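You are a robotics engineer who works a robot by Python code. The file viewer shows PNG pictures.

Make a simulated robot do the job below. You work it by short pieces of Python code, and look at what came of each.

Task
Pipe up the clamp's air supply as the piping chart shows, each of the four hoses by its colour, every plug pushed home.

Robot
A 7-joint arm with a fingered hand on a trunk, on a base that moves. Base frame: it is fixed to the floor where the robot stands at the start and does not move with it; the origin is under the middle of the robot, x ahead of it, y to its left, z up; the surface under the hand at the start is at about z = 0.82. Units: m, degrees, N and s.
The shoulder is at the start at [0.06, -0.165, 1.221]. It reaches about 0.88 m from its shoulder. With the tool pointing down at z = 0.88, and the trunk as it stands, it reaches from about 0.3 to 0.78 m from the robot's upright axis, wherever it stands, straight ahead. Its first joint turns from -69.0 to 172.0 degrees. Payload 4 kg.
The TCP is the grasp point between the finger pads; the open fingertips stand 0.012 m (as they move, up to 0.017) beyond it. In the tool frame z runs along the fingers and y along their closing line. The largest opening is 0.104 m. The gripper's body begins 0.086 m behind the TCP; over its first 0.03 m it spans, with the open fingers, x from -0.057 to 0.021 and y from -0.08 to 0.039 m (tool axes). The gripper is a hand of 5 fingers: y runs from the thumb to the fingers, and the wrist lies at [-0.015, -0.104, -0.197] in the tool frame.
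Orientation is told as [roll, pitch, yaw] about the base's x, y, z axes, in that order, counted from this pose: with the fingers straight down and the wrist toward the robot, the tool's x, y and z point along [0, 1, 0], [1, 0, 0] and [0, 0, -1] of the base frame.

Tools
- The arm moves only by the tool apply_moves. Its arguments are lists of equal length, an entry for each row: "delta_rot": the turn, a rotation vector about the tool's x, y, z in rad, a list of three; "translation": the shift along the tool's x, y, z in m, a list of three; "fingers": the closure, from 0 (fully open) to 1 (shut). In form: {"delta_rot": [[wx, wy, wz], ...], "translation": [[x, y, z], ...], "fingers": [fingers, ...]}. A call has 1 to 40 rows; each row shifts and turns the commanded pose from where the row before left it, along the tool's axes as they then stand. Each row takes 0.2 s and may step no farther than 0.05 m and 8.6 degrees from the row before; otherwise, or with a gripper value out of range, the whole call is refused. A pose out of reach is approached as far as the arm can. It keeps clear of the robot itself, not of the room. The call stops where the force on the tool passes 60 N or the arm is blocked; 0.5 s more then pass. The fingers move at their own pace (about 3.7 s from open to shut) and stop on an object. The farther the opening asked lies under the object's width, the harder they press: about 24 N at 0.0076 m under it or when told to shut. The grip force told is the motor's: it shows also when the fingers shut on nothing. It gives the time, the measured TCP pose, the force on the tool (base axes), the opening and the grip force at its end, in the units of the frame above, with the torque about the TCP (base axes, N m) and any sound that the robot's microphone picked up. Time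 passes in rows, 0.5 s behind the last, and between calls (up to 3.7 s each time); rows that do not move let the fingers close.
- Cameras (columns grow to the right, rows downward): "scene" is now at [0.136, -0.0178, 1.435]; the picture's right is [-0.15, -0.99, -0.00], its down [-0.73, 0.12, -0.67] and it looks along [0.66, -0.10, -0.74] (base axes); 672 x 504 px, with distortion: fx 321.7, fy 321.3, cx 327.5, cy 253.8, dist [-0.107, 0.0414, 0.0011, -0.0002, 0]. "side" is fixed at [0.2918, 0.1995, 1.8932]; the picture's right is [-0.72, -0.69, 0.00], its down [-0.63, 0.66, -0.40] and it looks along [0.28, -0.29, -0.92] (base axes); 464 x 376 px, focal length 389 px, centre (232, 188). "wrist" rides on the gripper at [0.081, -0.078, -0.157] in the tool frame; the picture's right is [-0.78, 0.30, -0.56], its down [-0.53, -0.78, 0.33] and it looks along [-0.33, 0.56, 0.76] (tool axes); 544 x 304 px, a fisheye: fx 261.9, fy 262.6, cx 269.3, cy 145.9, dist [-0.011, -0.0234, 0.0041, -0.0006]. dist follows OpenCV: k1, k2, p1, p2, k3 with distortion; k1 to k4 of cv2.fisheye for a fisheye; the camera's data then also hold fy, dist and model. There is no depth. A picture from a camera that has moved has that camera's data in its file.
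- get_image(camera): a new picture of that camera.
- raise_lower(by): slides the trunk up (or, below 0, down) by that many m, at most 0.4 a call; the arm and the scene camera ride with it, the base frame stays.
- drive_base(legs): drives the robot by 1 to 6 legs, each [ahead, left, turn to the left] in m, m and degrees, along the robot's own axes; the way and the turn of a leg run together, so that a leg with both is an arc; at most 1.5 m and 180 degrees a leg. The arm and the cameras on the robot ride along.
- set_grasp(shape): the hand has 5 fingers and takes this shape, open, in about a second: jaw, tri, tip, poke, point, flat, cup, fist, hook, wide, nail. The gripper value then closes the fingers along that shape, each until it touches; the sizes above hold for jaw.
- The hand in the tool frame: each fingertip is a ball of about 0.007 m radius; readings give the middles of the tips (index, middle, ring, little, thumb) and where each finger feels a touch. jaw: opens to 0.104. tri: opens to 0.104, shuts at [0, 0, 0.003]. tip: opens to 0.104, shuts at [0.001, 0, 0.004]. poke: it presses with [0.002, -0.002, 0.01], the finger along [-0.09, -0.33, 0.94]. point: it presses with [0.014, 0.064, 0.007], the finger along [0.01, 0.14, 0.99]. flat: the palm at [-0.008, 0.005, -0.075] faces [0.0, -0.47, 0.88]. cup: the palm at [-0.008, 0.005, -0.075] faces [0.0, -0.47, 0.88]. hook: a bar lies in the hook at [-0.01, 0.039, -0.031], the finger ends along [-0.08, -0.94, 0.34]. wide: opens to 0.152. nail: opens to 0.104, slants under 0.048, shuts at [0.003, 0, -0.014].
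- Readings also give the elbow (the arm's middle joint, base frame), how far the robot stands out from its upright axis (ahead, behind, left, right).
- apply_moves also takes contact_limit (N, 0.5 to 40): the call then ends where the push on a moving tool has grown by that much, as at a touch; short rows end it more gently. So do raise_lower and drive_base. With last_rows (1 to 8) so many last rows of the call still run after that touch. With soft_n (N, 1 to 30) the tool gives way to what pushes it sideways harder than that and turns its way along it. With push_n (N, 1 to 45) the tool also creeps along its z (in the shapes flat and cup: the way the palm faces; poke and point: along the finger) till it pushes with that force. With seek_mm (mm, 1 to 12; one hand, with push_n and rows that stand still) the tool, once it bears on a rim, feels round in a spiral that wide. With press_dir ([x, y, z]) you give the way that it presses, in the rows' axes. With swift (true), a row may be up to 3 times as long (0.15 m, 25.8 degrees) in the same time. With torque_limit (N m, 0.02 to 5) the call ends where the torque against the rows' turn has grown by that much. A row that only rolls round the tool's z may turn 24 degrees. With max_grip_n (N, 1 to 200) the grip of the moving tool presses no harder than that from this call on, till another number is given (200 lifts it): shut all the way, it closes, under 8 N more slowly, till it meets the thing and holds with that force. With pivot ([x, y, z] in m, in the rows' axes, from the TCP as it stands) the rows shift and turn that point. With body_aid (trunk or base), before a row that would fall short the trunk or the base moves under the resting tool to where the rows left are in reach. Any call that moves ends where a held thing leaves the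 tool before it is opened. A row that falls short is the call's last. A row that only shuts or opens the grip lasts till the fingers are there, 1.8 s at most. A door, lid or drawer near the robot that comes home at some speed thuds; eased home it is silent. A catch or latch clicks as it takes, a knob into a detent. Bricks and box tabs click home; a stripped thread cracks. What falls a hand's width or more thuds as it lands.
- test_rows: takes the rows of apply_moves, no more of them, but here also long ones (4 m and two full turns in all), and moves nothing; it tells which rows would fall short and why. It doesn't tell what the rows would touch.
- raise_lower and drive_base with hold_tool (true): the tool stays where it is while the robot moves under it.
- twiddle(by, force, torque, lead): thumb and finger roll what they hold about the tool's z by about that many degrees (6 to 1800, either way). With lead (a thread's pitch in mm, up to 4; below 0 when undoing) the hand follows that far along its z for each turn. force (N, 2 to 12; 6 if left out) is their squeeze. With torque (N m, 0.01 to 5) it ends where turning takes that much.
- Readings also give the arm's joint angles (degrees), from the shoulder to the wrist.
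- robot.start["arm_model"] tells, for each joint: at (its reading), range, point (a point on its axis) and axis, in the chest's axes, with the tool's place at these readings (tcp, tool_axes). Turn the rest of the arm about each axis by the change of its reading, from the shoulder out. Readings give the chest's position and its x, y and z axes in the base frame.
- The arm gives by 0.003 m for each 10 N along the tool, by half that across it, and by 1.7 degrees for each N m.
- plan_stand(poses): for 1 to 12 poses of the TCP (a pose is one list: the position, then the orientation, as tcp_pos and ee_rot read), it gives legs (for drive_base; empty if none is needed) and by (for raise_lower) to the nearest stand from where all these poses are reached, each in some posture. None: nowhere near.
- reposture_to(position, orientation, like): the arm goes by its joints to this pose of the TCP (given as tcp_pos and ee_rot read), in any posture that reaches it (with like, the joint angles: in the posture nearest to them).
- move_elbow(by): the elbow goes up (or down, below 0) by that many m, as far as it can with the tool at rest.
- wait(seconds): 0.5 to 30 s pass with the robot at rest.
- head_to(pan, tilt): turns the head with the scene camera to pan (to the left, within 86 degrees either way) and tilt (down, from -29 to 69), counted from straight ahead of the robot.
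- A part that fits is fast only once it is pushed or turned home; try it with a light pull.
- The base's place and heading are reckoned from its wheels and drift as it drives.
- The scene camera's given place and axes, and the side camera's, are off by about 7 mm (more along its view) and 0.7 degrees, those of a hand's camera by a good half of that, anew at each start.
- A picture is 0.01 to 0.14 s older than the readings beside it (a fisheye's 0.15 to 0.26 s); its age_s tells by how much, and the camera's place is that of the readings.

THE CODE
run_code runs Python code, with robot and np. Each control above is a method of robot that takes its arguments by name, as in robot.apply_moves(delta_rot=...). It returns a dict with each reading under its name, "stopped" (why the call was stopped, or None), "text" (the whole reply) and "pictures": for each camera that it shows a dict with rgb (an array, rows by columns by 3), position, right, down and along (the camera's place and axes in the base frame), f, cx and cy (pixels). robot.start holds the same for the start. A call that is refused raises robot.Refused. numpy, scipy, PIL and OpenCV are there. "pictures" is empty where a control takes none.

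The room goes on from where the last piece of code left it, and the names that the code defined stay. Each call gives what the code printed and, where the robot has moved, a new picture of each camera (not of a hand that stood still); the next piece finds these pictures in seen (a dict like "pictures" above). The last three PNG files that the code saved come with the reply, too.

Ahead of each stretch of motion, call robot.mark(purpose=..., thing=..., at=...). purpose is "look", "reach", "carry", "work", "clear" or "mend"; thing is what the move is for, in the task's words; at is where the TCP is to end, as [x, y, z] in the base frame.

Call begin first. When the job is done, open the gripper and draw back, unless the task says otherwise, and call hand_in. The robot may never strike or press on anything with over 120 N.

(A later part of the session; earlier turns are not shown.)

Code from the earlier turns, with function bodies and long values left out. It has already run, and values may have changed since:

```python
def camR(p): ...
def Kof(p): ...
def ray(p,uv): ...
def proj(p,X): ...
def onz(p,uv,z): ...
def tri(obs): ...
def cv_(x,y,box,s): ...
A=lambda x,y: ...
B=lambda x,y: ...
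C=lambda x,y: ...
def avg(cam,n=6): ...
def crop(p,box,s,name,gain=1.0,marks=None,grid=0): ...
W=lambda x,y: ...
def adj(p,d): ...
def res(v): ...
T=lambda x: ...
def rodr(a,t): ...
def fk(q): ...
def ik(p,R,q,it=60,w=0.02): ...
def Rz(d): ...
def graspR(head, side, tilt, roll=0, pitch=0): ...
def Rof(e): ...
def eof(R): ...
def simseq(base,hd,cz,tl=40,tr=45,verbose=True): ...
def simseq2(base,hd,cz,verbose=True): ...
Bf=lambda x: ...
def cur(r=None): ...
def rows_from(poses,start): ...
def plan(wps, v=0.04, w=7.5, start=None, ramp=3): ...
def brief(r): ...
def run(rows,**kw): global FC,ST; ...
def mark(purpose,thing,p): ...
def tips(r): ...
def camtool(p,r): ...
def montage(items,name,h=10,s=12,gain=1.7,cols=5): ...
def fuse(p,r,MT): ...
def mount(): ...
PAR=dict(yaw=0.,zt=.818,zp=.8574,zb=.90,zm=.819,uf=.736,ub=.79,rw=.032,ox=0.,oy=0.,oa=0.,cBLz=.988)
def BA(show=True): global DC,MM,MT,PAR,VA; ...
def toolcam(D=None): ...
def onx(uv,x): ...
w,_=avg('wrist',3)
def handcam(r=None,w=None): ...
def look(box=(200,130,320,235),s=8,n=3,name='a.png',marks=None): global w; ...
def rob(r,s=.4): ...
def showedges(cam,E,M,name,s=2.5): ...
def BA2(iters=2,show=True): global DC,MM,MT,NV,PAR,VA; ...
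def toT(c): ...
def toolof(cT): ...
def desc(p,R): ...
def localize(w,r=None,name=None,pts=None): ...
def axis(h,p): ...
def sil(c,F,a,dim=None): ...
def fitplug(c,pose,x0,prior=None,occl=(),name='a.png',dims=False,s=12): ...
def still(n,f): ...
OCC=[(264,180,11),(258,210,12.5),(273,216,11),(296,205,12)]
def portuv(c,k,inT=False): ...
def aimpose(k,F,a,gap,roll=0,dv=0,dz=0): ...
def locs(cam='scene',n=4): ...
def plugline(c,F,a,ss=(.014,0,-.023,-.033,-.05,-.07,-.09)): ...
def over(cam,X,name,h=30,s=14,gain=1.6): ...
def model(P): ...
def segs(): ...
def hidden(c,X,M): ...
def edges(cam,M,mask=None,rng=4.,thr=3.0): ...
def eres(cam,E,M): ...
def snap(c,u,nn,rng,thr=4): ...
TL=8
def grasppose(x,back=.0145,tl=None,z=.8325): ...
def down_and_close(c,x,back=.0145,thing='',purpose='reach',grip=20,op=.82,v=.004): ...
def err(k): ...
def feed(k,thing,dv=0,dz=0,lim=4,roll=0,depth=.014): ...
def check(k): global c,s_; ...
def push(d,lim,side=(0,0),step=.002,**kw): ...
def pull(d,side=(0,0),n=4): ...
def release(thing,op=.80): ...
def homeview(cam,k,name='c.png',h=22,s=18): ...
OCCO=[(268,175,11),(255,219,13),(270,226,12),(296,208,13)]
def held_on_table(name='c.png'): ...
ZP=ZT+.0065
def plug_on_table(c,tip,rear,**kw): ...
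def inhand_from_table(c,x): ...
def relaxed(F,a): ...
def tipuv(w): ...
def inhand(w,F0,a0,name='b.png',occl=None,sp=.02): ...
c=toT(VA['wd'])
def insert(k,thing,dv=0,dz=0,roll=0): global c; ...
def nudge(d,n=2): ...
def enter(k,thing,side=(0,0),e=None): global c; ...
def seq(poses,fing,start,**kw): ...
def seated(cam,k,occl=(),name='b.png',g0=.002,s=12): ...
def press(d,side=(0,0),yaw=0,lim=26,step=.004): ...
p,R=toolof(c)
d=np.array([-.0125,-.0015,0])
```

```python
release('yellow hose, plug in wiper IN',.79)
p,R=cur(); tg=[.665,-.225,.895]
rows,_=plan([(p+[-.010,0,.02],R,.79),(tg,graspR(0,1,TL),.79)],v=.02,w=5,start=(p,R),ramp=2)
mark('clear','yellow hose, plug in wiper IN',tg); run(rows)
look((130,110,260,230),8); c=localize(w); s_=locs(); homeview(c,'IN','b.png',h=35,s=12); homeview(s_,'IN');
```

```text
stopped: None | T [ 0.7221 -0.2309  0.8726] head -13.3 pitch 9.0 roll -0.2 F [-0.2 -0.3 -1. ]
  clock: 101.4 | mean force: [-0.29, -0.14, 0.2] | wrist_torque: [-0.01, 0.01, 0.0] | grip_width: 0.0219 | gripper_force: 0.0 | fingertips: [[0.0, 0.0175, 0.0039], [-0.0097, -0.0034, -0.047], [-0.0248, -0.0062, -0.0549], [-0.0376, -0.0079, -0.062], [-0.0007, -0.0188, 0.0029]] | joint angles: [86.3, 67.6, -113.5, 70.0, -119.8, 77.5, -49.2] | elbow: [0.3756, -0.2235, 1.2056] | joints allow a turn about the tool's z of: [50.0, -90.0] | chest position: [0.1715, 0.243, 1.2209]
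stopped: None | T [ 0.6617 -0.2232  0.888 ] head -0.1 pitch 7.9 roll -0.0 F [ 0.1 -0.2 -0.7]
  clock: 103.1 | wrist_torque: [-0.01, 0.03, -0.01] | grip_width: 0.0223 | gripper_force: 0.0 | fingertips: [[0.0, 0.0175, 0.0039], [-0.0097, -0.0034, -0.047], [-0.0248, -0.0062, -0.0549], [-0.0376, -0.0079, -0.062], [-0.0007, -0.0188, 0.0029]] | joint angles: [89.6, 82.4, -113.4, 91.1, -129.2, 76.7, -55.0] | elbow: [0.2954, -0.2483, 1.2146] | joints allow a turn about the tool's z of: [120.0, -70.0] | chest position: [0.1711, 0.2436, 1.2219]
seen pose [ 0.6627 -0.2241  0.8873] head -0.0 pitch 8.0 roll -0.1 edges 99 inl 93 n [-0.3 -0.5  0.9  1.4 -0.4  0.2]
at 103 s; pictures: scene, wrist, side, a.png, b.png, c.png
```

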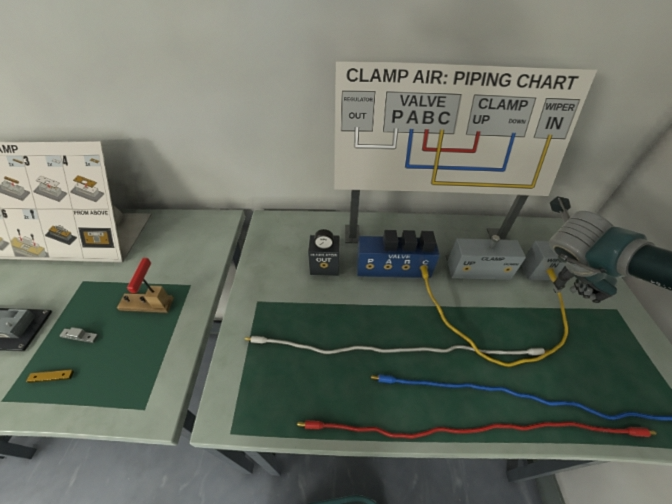

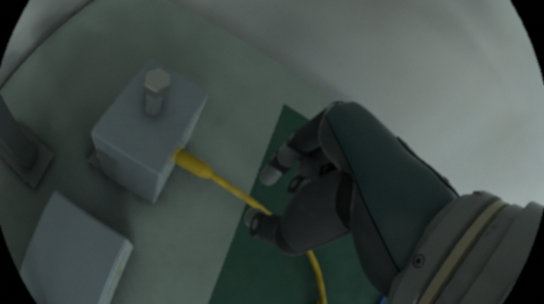

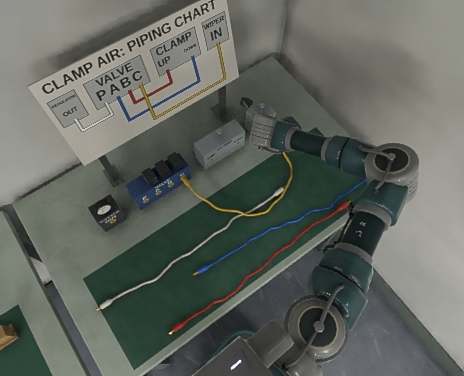

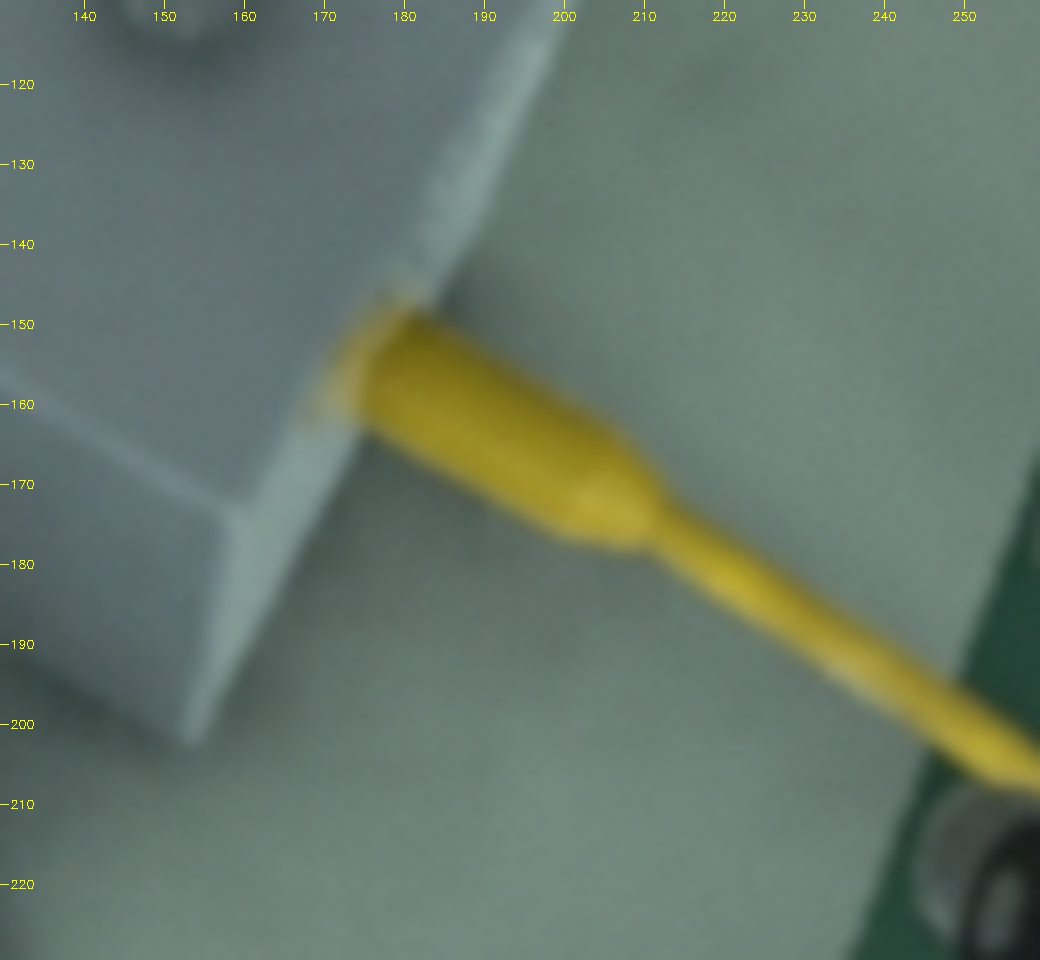

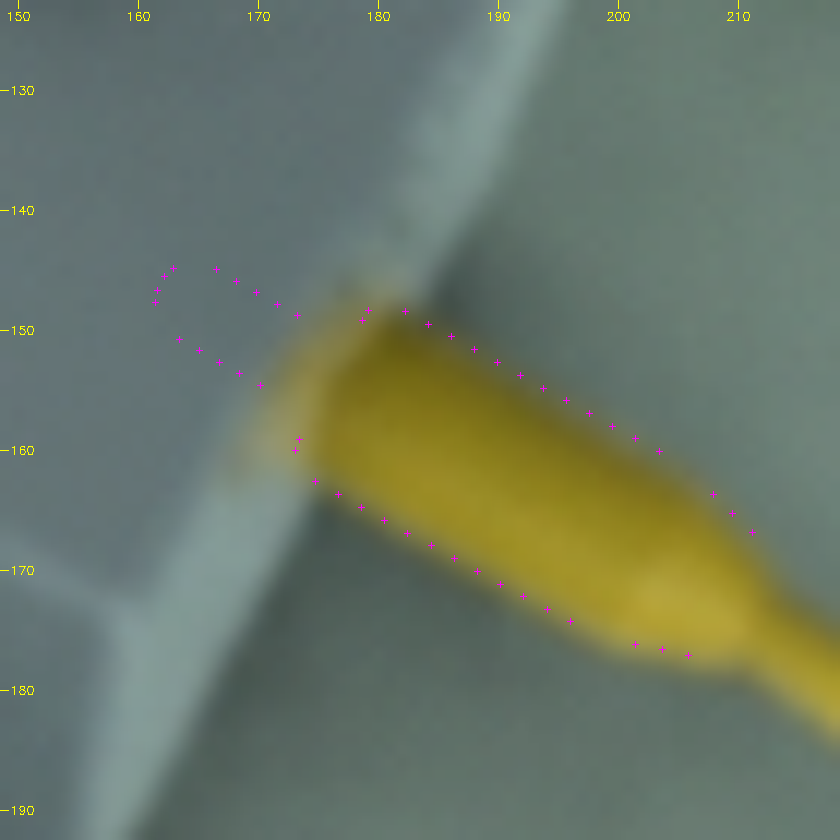

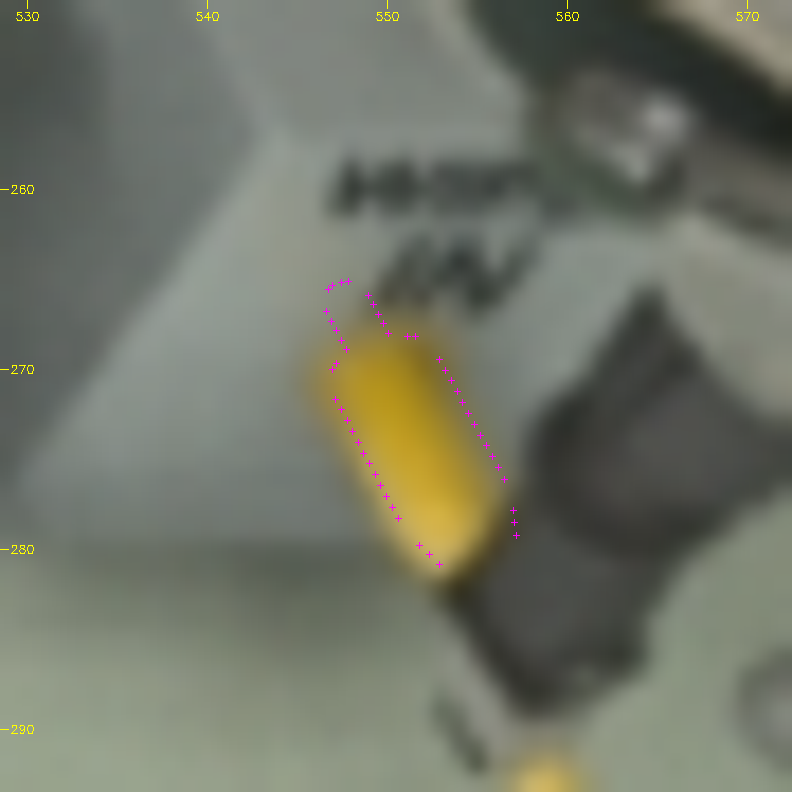

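```python
print('neighbour',[onz(s_,uv,.82).round(3) for uv in ((172,300),(165,312),(97,338),(73,375))])
COL='w'
x=plug_on_table(s_,(243.5,338.3),(267,340),name='c.png',s=16)
pg,Rg=grasppose([.5595,.4535,89.5]); tg=pg+[0,0,.02]; st=toolof(c)
rows,poses=plan([([.62,.10,.935],graspR(45,1,TL),.79),(tg+[0,-.015,.025],graspR(87,1,TL),.79),(tg,Rg,.79)],v=.045,w=7.5,start=st,ramp=4)
t=robot.test_rows(**rows); print(len(poses),t['text'])
if 'every row' in t['text']:
    mark('reach','white hose, left plug',tg); run(rows); look(); c=localize(w)
```

```text
neighbour [array([0.651, 0.661, 0.82 ]), array([0.618, 0.666, 0.82 ]), array([0.545, 0.797, 0.82 ]), array([0.463, 0.806, 0.82 ])]
plug front u,v,head [ 0.5583  0.4522 87.808 ]
19 every row is in reach
fingertips at the last pose, as now bent (base frame): [[0.644, 0.328, 0.853], [0.62, 0.316, 0.902], [0.614, 0.3, 0.908], [0.61, 0.287, 0.913], [0.608, 0.335, 0.854]]
stopped: None | T [0.5573 0.4377 0.859 ] head 89.6 pitch 8.2 roll 0.4 F [ 0.1 -0.2  0.4]
  clock: 107.2 | wrist_torque: [0.01, -0.03, 0.0] | grip_width: 0.0223 | gripper_force: 0.1 | fingertips: [[0.0, 0.0175, 0.0039], [-0.0097, -0.0034, -0.047], [-0.0248, -0.0062, -0.0549], [-0.0376, -0.0079, -0.062], [-0.0007, -0.0188, 0.0029]] | joint angles: [81.7, 15.7, -112.5, 112.8, -144.8, 81.9, -55.4] | elbow: [0.5583, 0.012, 1.1649] | joints allow a turn about the tool's z of: [310.0, -120.0] | chest position: [0.1725, 0.2464, 1.2193]
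seen pose [0.5561 0.4376 0.8602] head 89.4 pitch 8.1 roll 0.3 edges 134 inl 102 n [ 0.1 -0.1 -1.5 -0.3  4.   1.5]
at 107 s; pictures: scene, wrist, side, c.png, a.png
```

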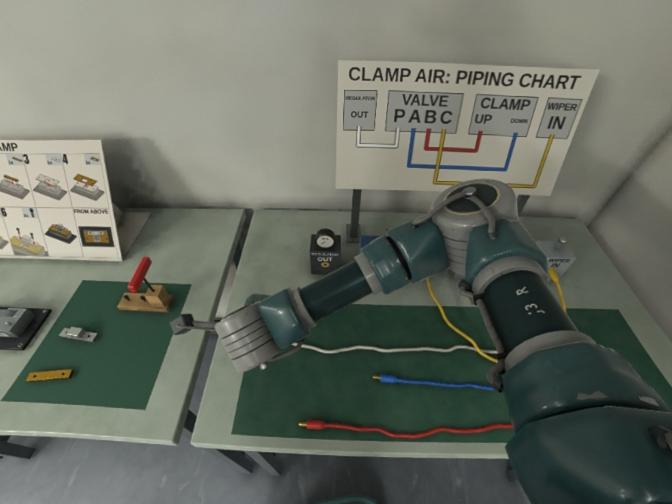

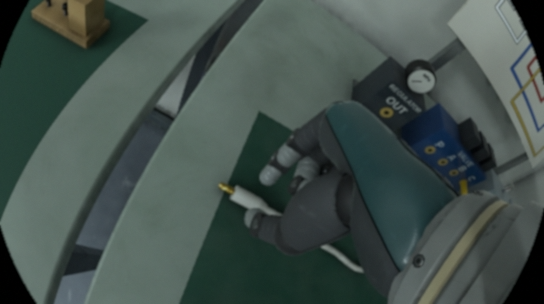

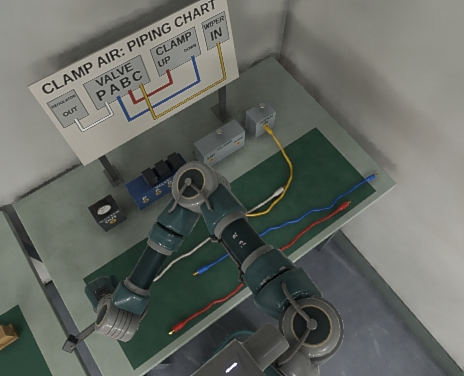

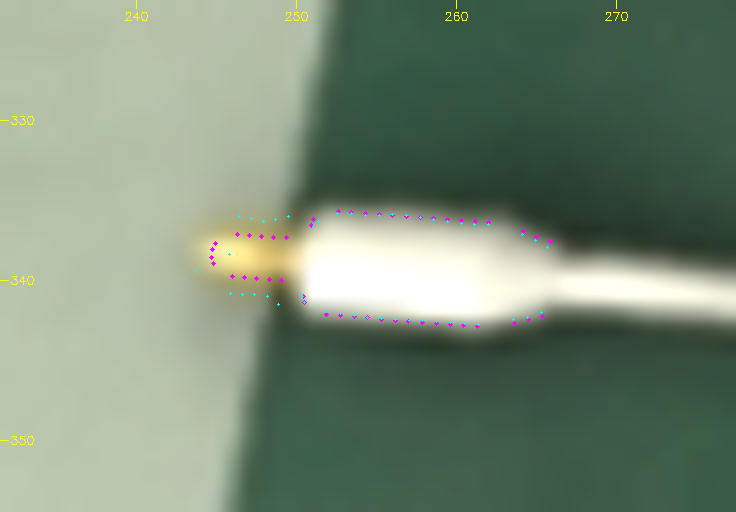

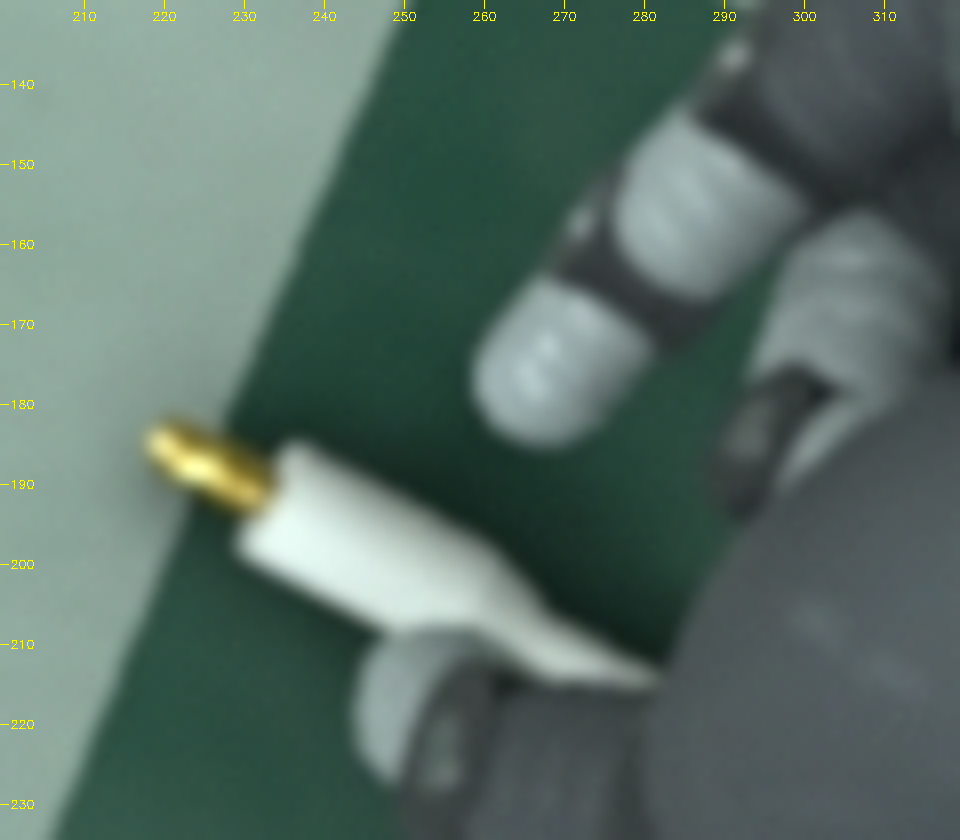

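```python
def down_and_close(c,x,back=.0175,thing='',purpose='reach',grip=20,op=.8,v=.005):
    pg,Rg=grasppose(x,back); st=toolof(c); mark(purpose,thing,pg)
    wps=[]
    if st[0][2]>.848: wps.append((pg+[0,0,.012],Rg,op))
    wps+=[(pg+[0,0,.0012],Rg,op)]
    rows,_=plan(wps,v=v,w=3,start=st,ramp=1)
    dn=(Rg.T@[0,0,-.0012]).tolist()
    for i in range(4): rows['translation'].append(dn); rows['delta_rot'].append([0,0,0]); rows['fingers'].append(op)
    r=run(rows,contact_limit=5)
    if r['tcp_pos'][2]<.8348:
        k=np.clip((4.5-r['contact_force'][2])/4,0,1)
        run(dict(delta_rot=[[0,0,0]]*2,translation=[[k*v for v in dn],[0,0,0]],fingers=[op,1.]),max_grip_n=grip)
    else: print('STOPPED HIGH, not closing')
x=plug_on_table(c,(217.5,184),(266,209),occl=OCCO,name='b.png')
down_and_close(c,x,thing='white hose, left plug',op=.79)
look(); c=localize(w)
def held_on_table(name='c.png',back=.0175):
    p,R=toolof(c); a=R[:,0].copy(); a[2]=0; a/=np.linalg.norm(a); G=p+R@[0,-.0016,.005]; G[2]=ZP
    x=plug_on_table(c,proj(c,G+a*(back+.0003+.014)),proj(c,G-a*.015),occl=OCC,name=name); return inhand_from_table(c,x)
PF0,PA0=held_on_table()
```

```text
plug front u,v,head [ 0.5594  0.4537 87.2601]
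stopped: stopped in row 9: the force on the tool changed by as much as was asked; the commanded pose now lies on the row's line, as far along as the tool got | T [0.5592 0.4351 0.8316] head 87.5 pitch 8.3 roll 0.2 F [-0.5 -1.   2.6]
  clock: 109.5 | wrist_torque: [0.02, 0.03, 0.01] | grip_width: 0.0204 | gripper_force: 0.1 | fingertips: [[0.0, 0.0175, 0.0039], [-0.0097, -0.0034, -0.047], [-0.0248, -0.0062, -0.0549], [-0.0376, -0.0079, -0.062], [0.0002, -0.0179, 0.0022]] | touch: [-, -, -, -, [-0.0054, -0.0205, 0.0121]] | joint angles: [78.8, 14.8, -114.1, 109.7, -147.6, 81.4, -53.2] | elbow: [0.5578, 0.0159, 1.1493] | joints allow a turn about the tool's z of: [300.0, -120.0] | chest position: [0.172, 0.2462, 1.2193] | stopped in row 9: the force on the tool changed by as much as was asked; the commanded pose now lies on the row's line, as far along as the tool got
stopped: None | T [0.5592 0.4354 0.8312] head 87.4 pitch 8.4 roll 0.2 F [-1.4  0.3  1.5]
  clock: 111.2 | wrist_torque: [-0.02, -0.05, 0.0] | grip_width: 0.0064 | gripper_force: 20.1 | fingertips: [[0.001, 0.0101, 0.004], [-0.0084, -0.004, -0.0525], [-0.024, -0.0076, -0.0614], [-0.0364, -0.0087, -0.0669], [0.0002, -0.0098, 0.0032]] | touch: [[0.0004, 0.0072, 0.0041], -, -, -, [0.0002, -0.006, 0.0034]] | joint angles: [78.7, 14.8, -114.1, 109.7, -147.7, 81.4, -53.1] | elbow: [0.5558, 0.0144, 1.1474] | joints allow a turn about the tool's z of: [300.0, -120.0] | chest position: [0.1721, 0.2465, 1.2193]
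seen pose [0.5593 0.4366 0.8316] head 87.3 pitch 8.4 roll 0.1 edges 180 inl 137 n [-0.2 -0.3 -0.2  0.3  1.   0.4]
plug front u,v,head [ 0.5578  0.454  91.8561]
in hand: front [ 0.0165 -0.0023  0.0071] axis [ 0.9862 -0.0786  0.1454] at x=0 [ 0.     -0.001   0.0047]
at 111 s; pictures: scene, wrist, side, b.png, a.png, c.png
```

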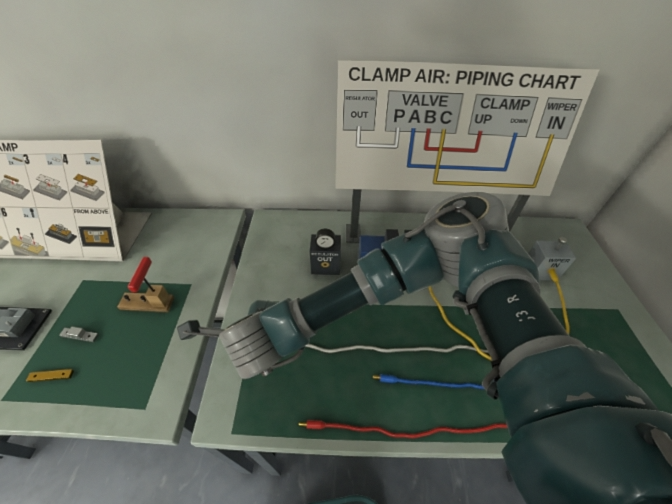

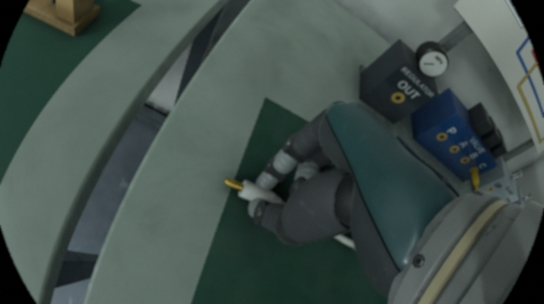

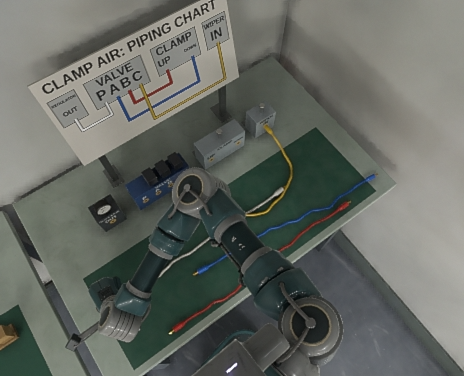

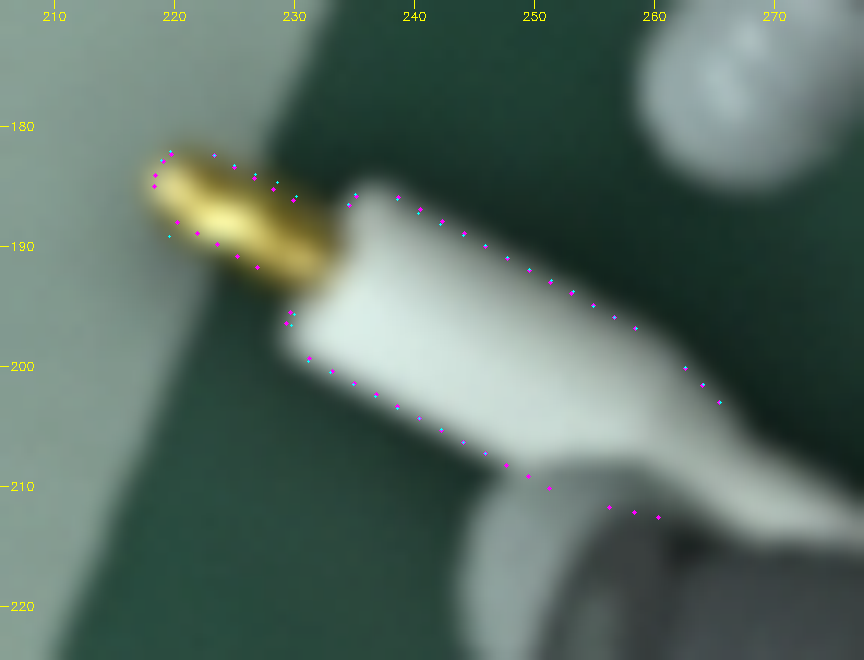

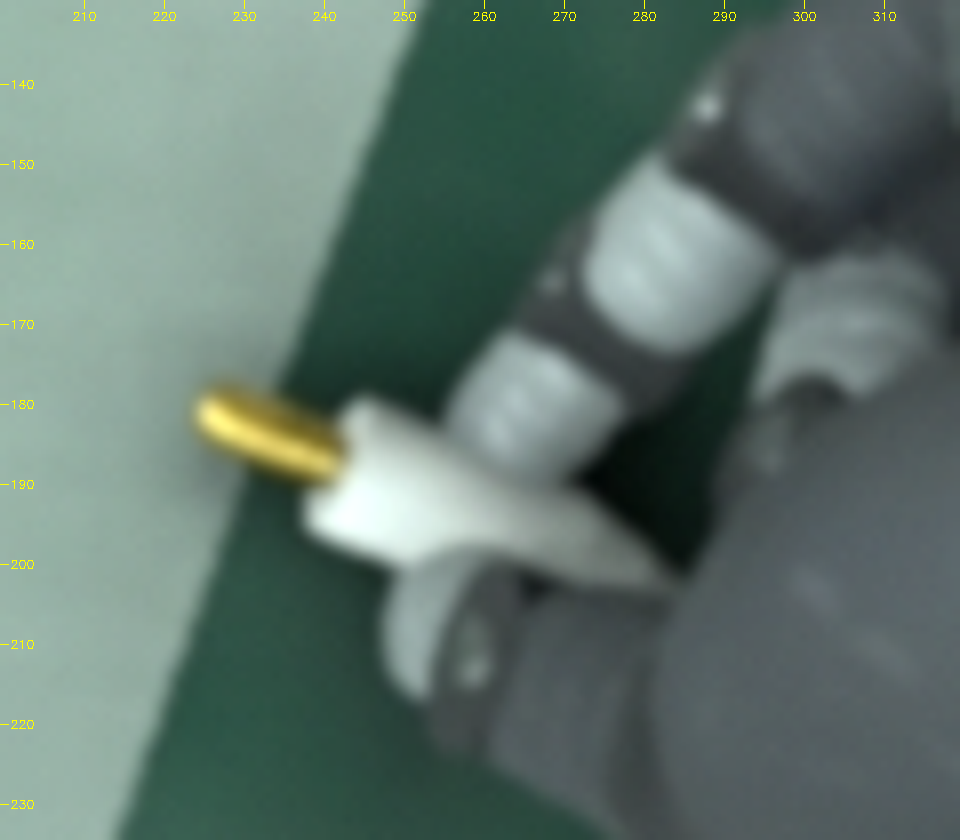

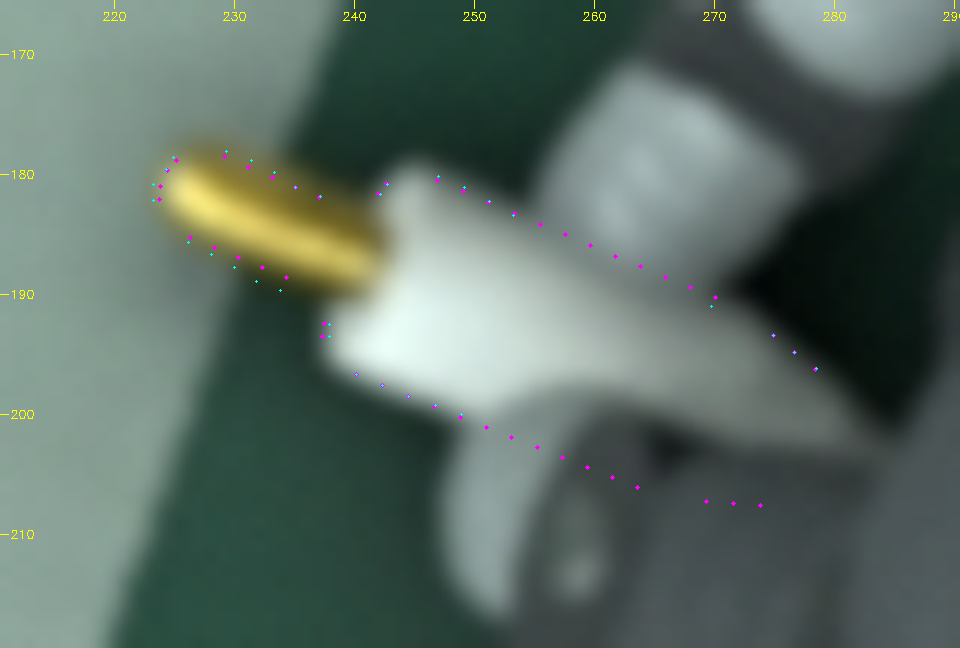

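```python
p,R=toolof(c); tg=[.565,.61,.98]
rows,poses=plan([(p+[0,.012,.022],R,1.),([.565,.56,.895],graspR(86,1,TL),1.),(tg,graspR(80,1,TL),1.)],v=.024,start=(p,R),ramp=3)
t=robot.test_rows(**rows); print(len(poses),t['text'])
if 'every row' in t['text']:
    mark('carry','white hose, left plug',tg); run(rows); look(); PF,PA=inhand(w,PF0,PA0)
```

```text
13 every row is in reach
fingertips at the last pose, as now bent (base frame): [[0.676, 0.496, 0.975], [0.656, 0.484, 1.03], [0.648, 0.47, 1.036], [0.643, 0.459, 1.04], [0.657, 0.502, 0.976]]
stopped: None | T [0.5639 0.6109 0.9777] head 80.3 pitch 7.7 roll -0.3 F [ 0.2  0.2 -0.7]
  clock: 115.0 | wrist_torque: [-0.01, 0.03, -0.01] | grip_width: 0.0063 | gripper_force: 20.0 | fingertips: [[0.001, 0.0101, 0.004], [-0.0094, -0.0023, -0.0584], [-0.0239, -0.0045, -0.0663], [-0.0363, -0.0044, -0.0707], [0.0002, -0.0098, 0.0032]] | touch: [[0.0012, 0.0063, 0.0049], -, -, -, [-0.0003, -0.0061, 0.004]] | joint angles: [84.1, -12.1, -92.5, 82.2, -132.6, 97.5, -64.3] | elbow: [0.5578, 0.1781, 1.1826] | joints allow a turn about the tool's z of: [30.0, -90.0] | chest position: [0.1724, 0.2484, 1.2208]
shift mm [ 0.36 -0.11  0.09] pitch/yaw deg [-0.2  2.8] front [ 0.0169 -0.0016  0.0073] axis [ 0.9883 -0.031   0.1495] tip [ 0.0308 -0.0021  0.0094]
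at 116 s; pictures: scene, wrist, side, a.png, b.png
```

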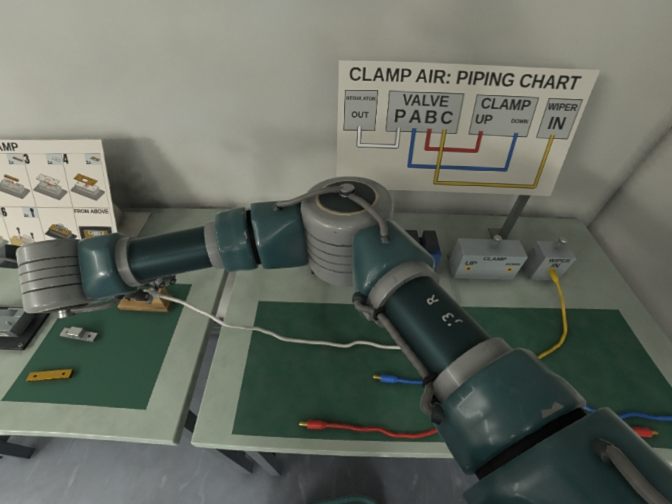

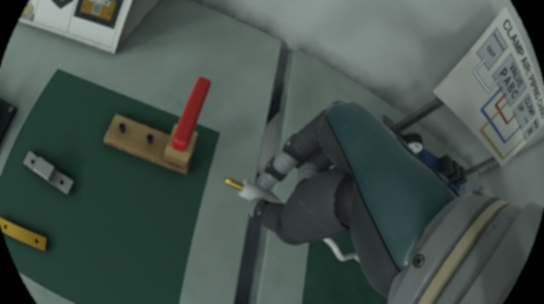

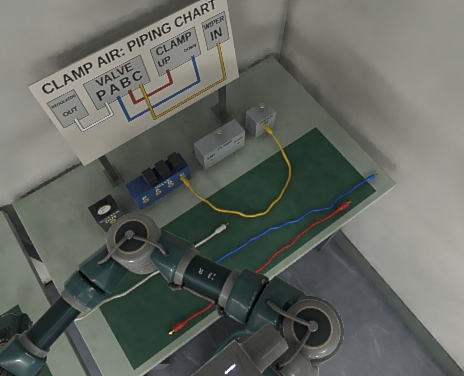

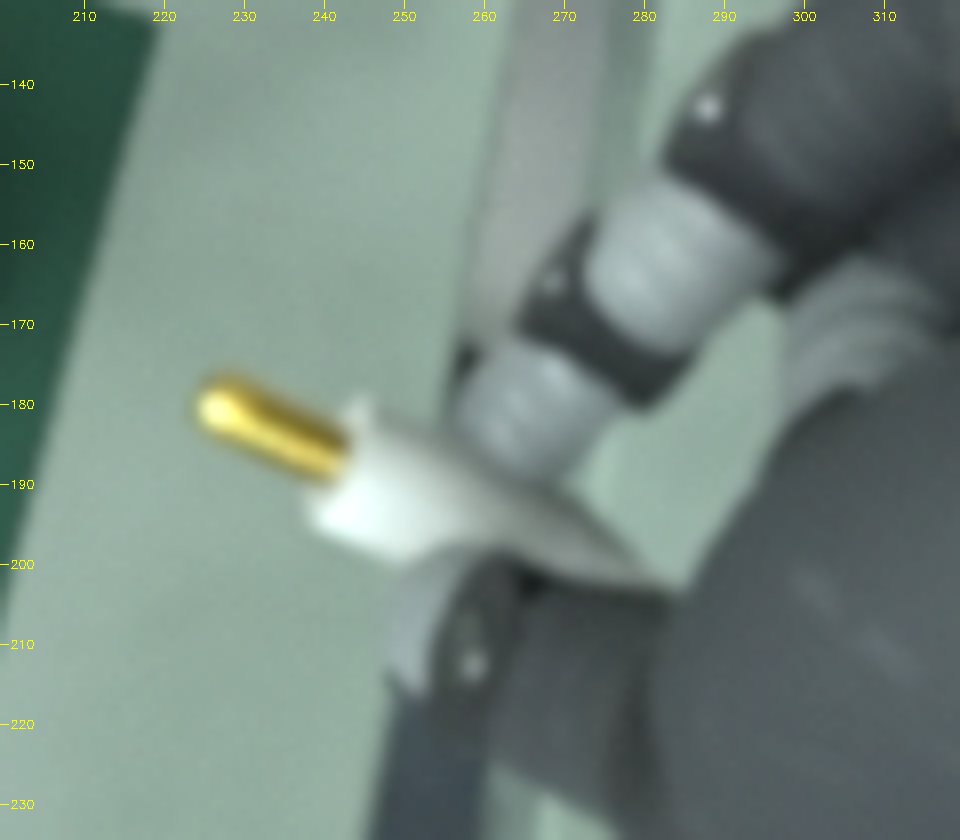

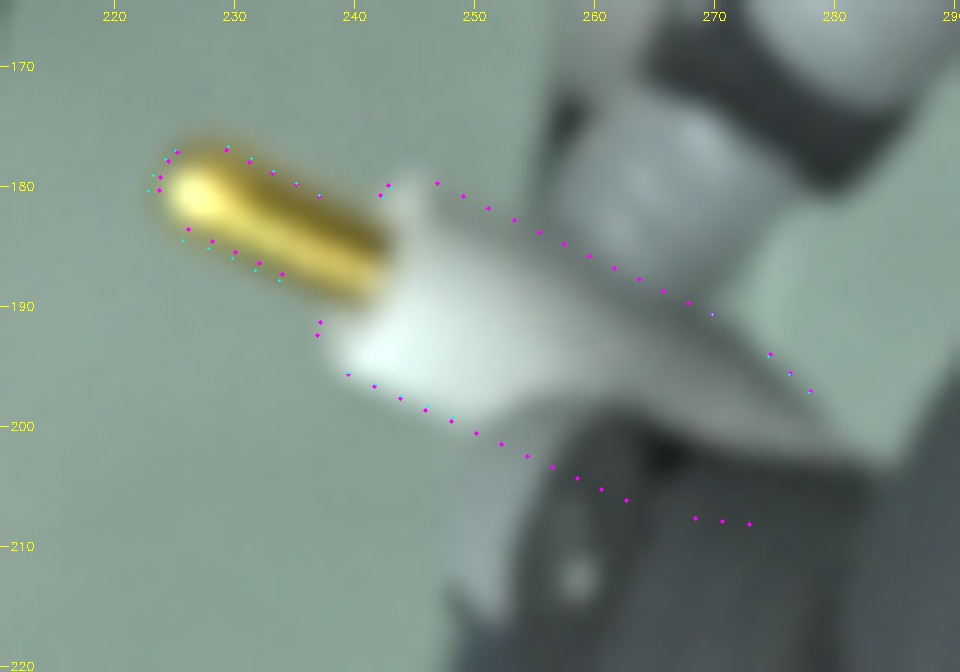

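```python
st=cur(); tg,Rg=aimpose('OUT',PF,PA,.018)
for apex,hd in (([.50,.60,1.10],68),([.51,.58,1.11],72),([.53,.56,1.12],75)):
    rows,poses=plan([(apex,graspR(hd,1,TL),1.),([.56,.43,.96],graspR(30,1,TL),1.),(tg+[-.04,.015,.012],Rz(3)@Rg,1.),(tg,Rg,1.)],v=.032,w=6,start=st,ramp=4)
    t=robot.test_rows(**rows); print(len(poses),t['text'])
    if 'every row' in t['text']: break
if 'every row' in t['text']:
    mark('carry','white hose, plug to regulator OUT',tg); run(rows)
    look((150,100,320,240),6); c=localize(w,name='a.png'); PF,PA=inhand(w,PF0,PA0); err('OUT'); s_=locs(); over(s_,plugline(c,PF,PA),'c.png');
```

```text
23 every row is in reach
fingertips at the last pose, as now bent (base frame): [[0.731, 0.169, 0.86], [0.715, 0.185, 0.92], [0.699, 0.19, 0.926], [0.687, 0.194, 0.929], [0.734, 0.188, 0.861]]
stopped: None | T [0.688  0.3072 0.8657] head -1.8 pitch 8.6 roll 0.2 F [ 0.2  0.3 -0.1]
  clock: 122.1 | wrist_torque: [0.01, -0.03, -0.02] | grip_width: 0.0064 | gripper_force: 20.1 | fingertips: [[0.001, 0.0101, 0.004], [-0.0081, -0.0029, -0.0584], [-0.0239, -0.0045, -0.0663], [-0.0363, -0.0044, -0.0707], [0.0008, -0.0106, 0.0032]] | touch: [[0.0012, 0.0063, 0.0043], -, -, -, [-0.0001, -0.0058, 0.0038]] | joint angles: [88.1, 10.9, -116.1, 76.2, -100.0, 98.7, -7.6] | elbow: [0.5678, 0.038, 1.1969] | joints allow a turn about the tool's z of: [190.0, -160.0] | chest position: [0.1731, 0.2466, 1.2197]
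seen pose [0.6867 0.3072 0.8652] head -1.9 pitch 8.6 roll 0.2 edges 153 inl 138 n [ 0.8  0.4  0.8 -0.5 -0.2  0.5]
shift mm [-0.46 -0.44  0.06] pitch/yaw deg [0.6 4.9] front [ 0.0162 -0.0013  0.0069] axis [0.9908 0.0061 0.1354] tip [ 0.03   -0.0013  0.0088]
tip-port mm [-19.14  -2.14   1.86] plug head -2.2 pitch 0.8
at 125 s; pictures: scene, wrist, side, a.png, b.png, c.png
```

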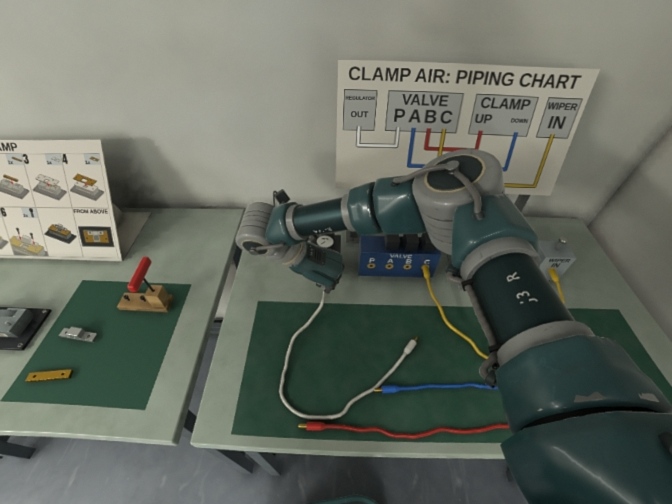

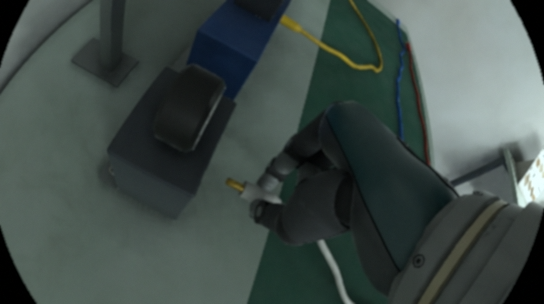

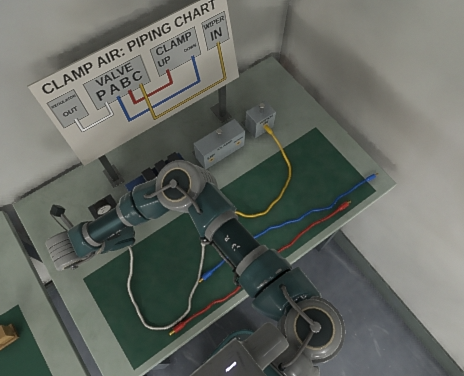

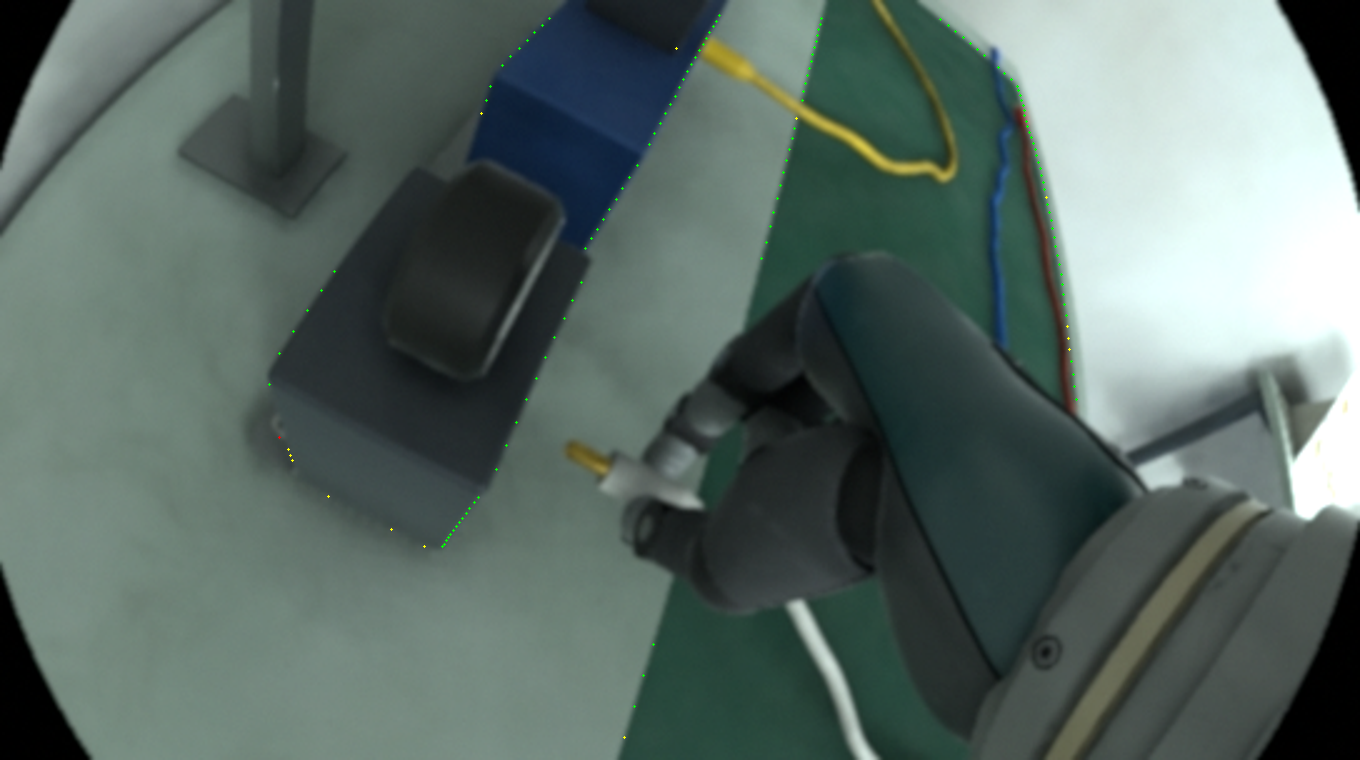

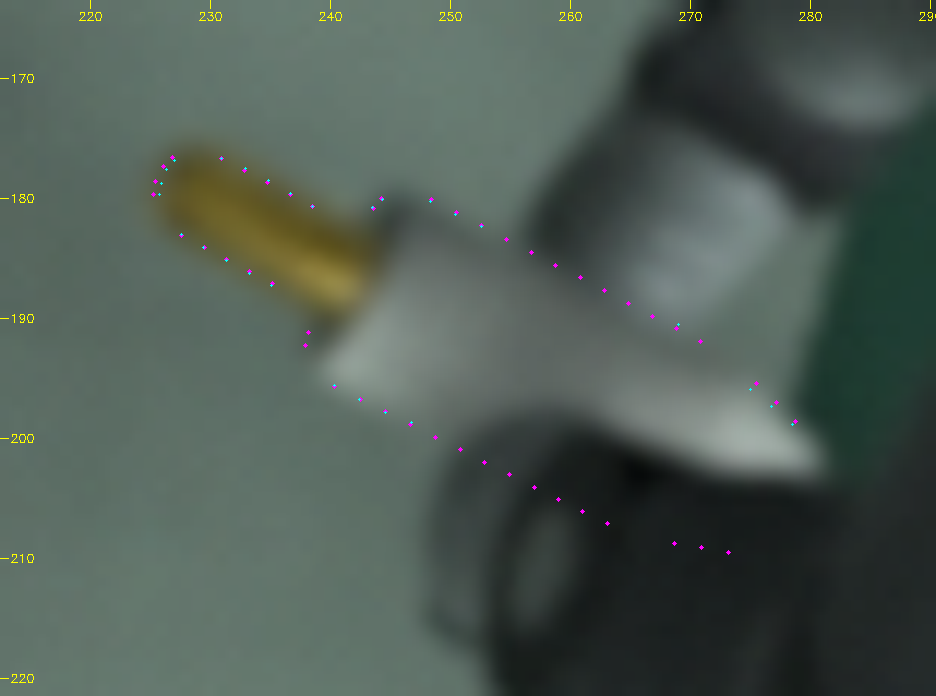

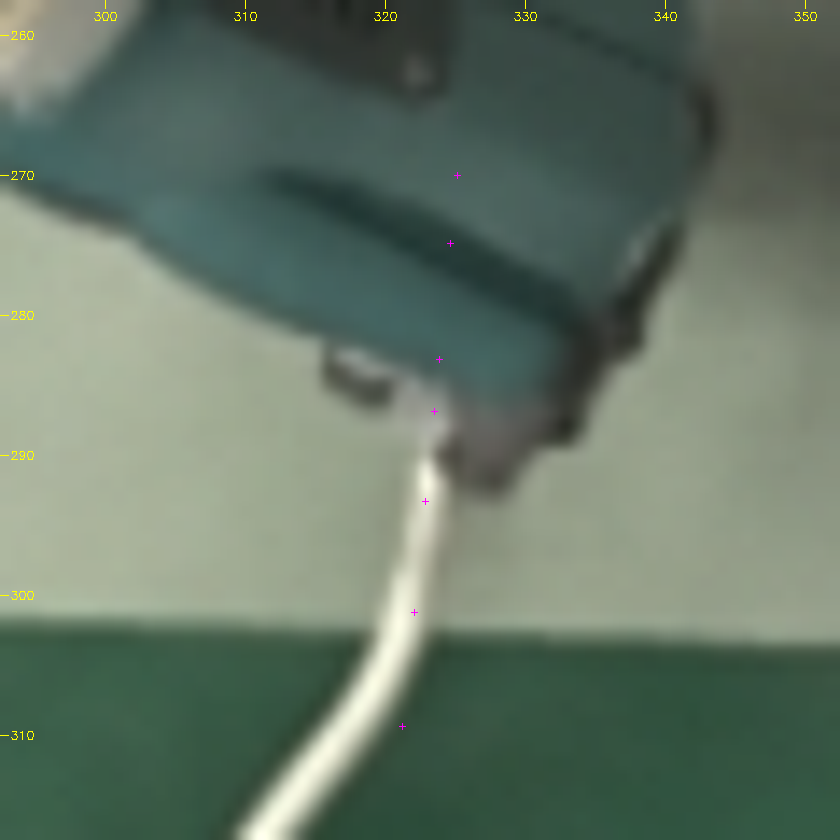

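```python
def lineup(k,thing,gap=.004,dz=0):
    global c,PF,PA
    st=toolof(c); p1,Rg=aimpose(k,PF,PA,gap,dz=dz); pm,_=aimpose(k,PF,PA,gap+.005,dz=dz)
    rows,_=plan([(pm,Rg,1.),(p1,Rg,1.)],v=.005,w=1.5,start=st,ramp=1); mark('work',thing,p1+[gap+.0135,0,0]); run(rows)
    look((190,130,320,240),7); c=localize(w); return err(k)
def enter(k,e,depth=.007,gain=.7,bias=(0,0)):
    push(depth-e[0]/1000,4.5,side=(-gain*(e[1]/1000-bias[0]),-gain*(e[2]/1000-bias[1])),step=.002); return check(k)
e=lineup('OUT','white hose, plug into regulator OUT'); 
if np.abs(e[1:]).max()<2.5: e=enter('OUT',e)
```

```text
stopped: None | T [0.7017 0.3082 0.8633] head -0.1 pitch 7.8 roll 0.2 F [ 0.4 -0.1  0.1]
  clock: 126.5 | wrist_torque: [0.04, -0.04, -0.01] | grip_width: 0.0059 | gripper_force: 19.5 | fingertips: [[0.001, 0.0101, 0.004], [-0.0081, -0.0029, -0.0584], [-0.0239, -0.0045, -0.0663], [-0.0363, -0.0044, -0.0707], [0.0008, -0.0106, 0.0032]] | touch: [[0.0007, 0.0058, 0.0037], -, -, -, [0.0003, -0.0051, 0.0038]] | joint angles: [87.8, 10.1, -116.4, 72.8, -100.6, 97.7, -12.0] | elbow: [0.5652, 0.0433, 1.1972] | joints allow a turn about the tool's z of: [200.0, -150.0] | chest position: [0.1732, 0.2466, 1.2197]
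seen pose [0.7011 0.3083 0.8628] head -0.2 pitch 7.9 roll 0.3 edges 165 inl 112 n [ 0.8  0.4  0.1  0.1 -0.9  0.6]
tip-port mm [-4.81 -0.14 -0.89] plug head -0.5 pitch 0.1
stopped: stopped in row 6: the force on the tool changed by as much as was asked; the commanded pose now lies on the row's line, as far along as the tool got | T [0.7064 0.3099 0.8632] head -0.0 pitch 7.7 roll 0.2 F [-3.7 -0.4  0.1]
  clock: 129.4 | wrist_torque: [0.0, 0.03, -0.01] | grip_width: 0.0052 | gripper_force: 20.2 | fingertips: [[0.001, 0.0101, 0.004], [-0.0081, -0.0029, -0.0584], [-0.0239, -0.0045, -0.0663], [-0.0363, -0.0044, -0.0707], [-0.0012, -0.0107, 0.0035]] | touch: [[0.0017, 0.0059, 0.004], -, -, -, [-0.0016, -0.0059, 0.0045]] | joint angles: [87.6, 9.6, -116.4, 70.9, -100.7, 97.4, -13.3] | elbow: [0.5666, 0.0453, 1.1974] | joints allow a turn about the tool's z of: [200.0, -150.0] | chest position: [0.1726, 0.2469, 1.2188] | stopped in row 6: the force on the tool changed by as much as was asked; the commanded pose now lies on the row's line, as far along as the tool got
seen pose [0.7066 0.3093 0.8627] head -0.2 pitch 7.8 roll 0.2 edges 170 inl 124 n [ 0.5  0.1 -0.1 -0.8 -0.3  1.9]
tip-port mm [ 0.77  0.84 -0.99] plug head -0.5 pitch 0.1
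at 130 s; pictures: scene, wrist, side, a.png, c.png
```

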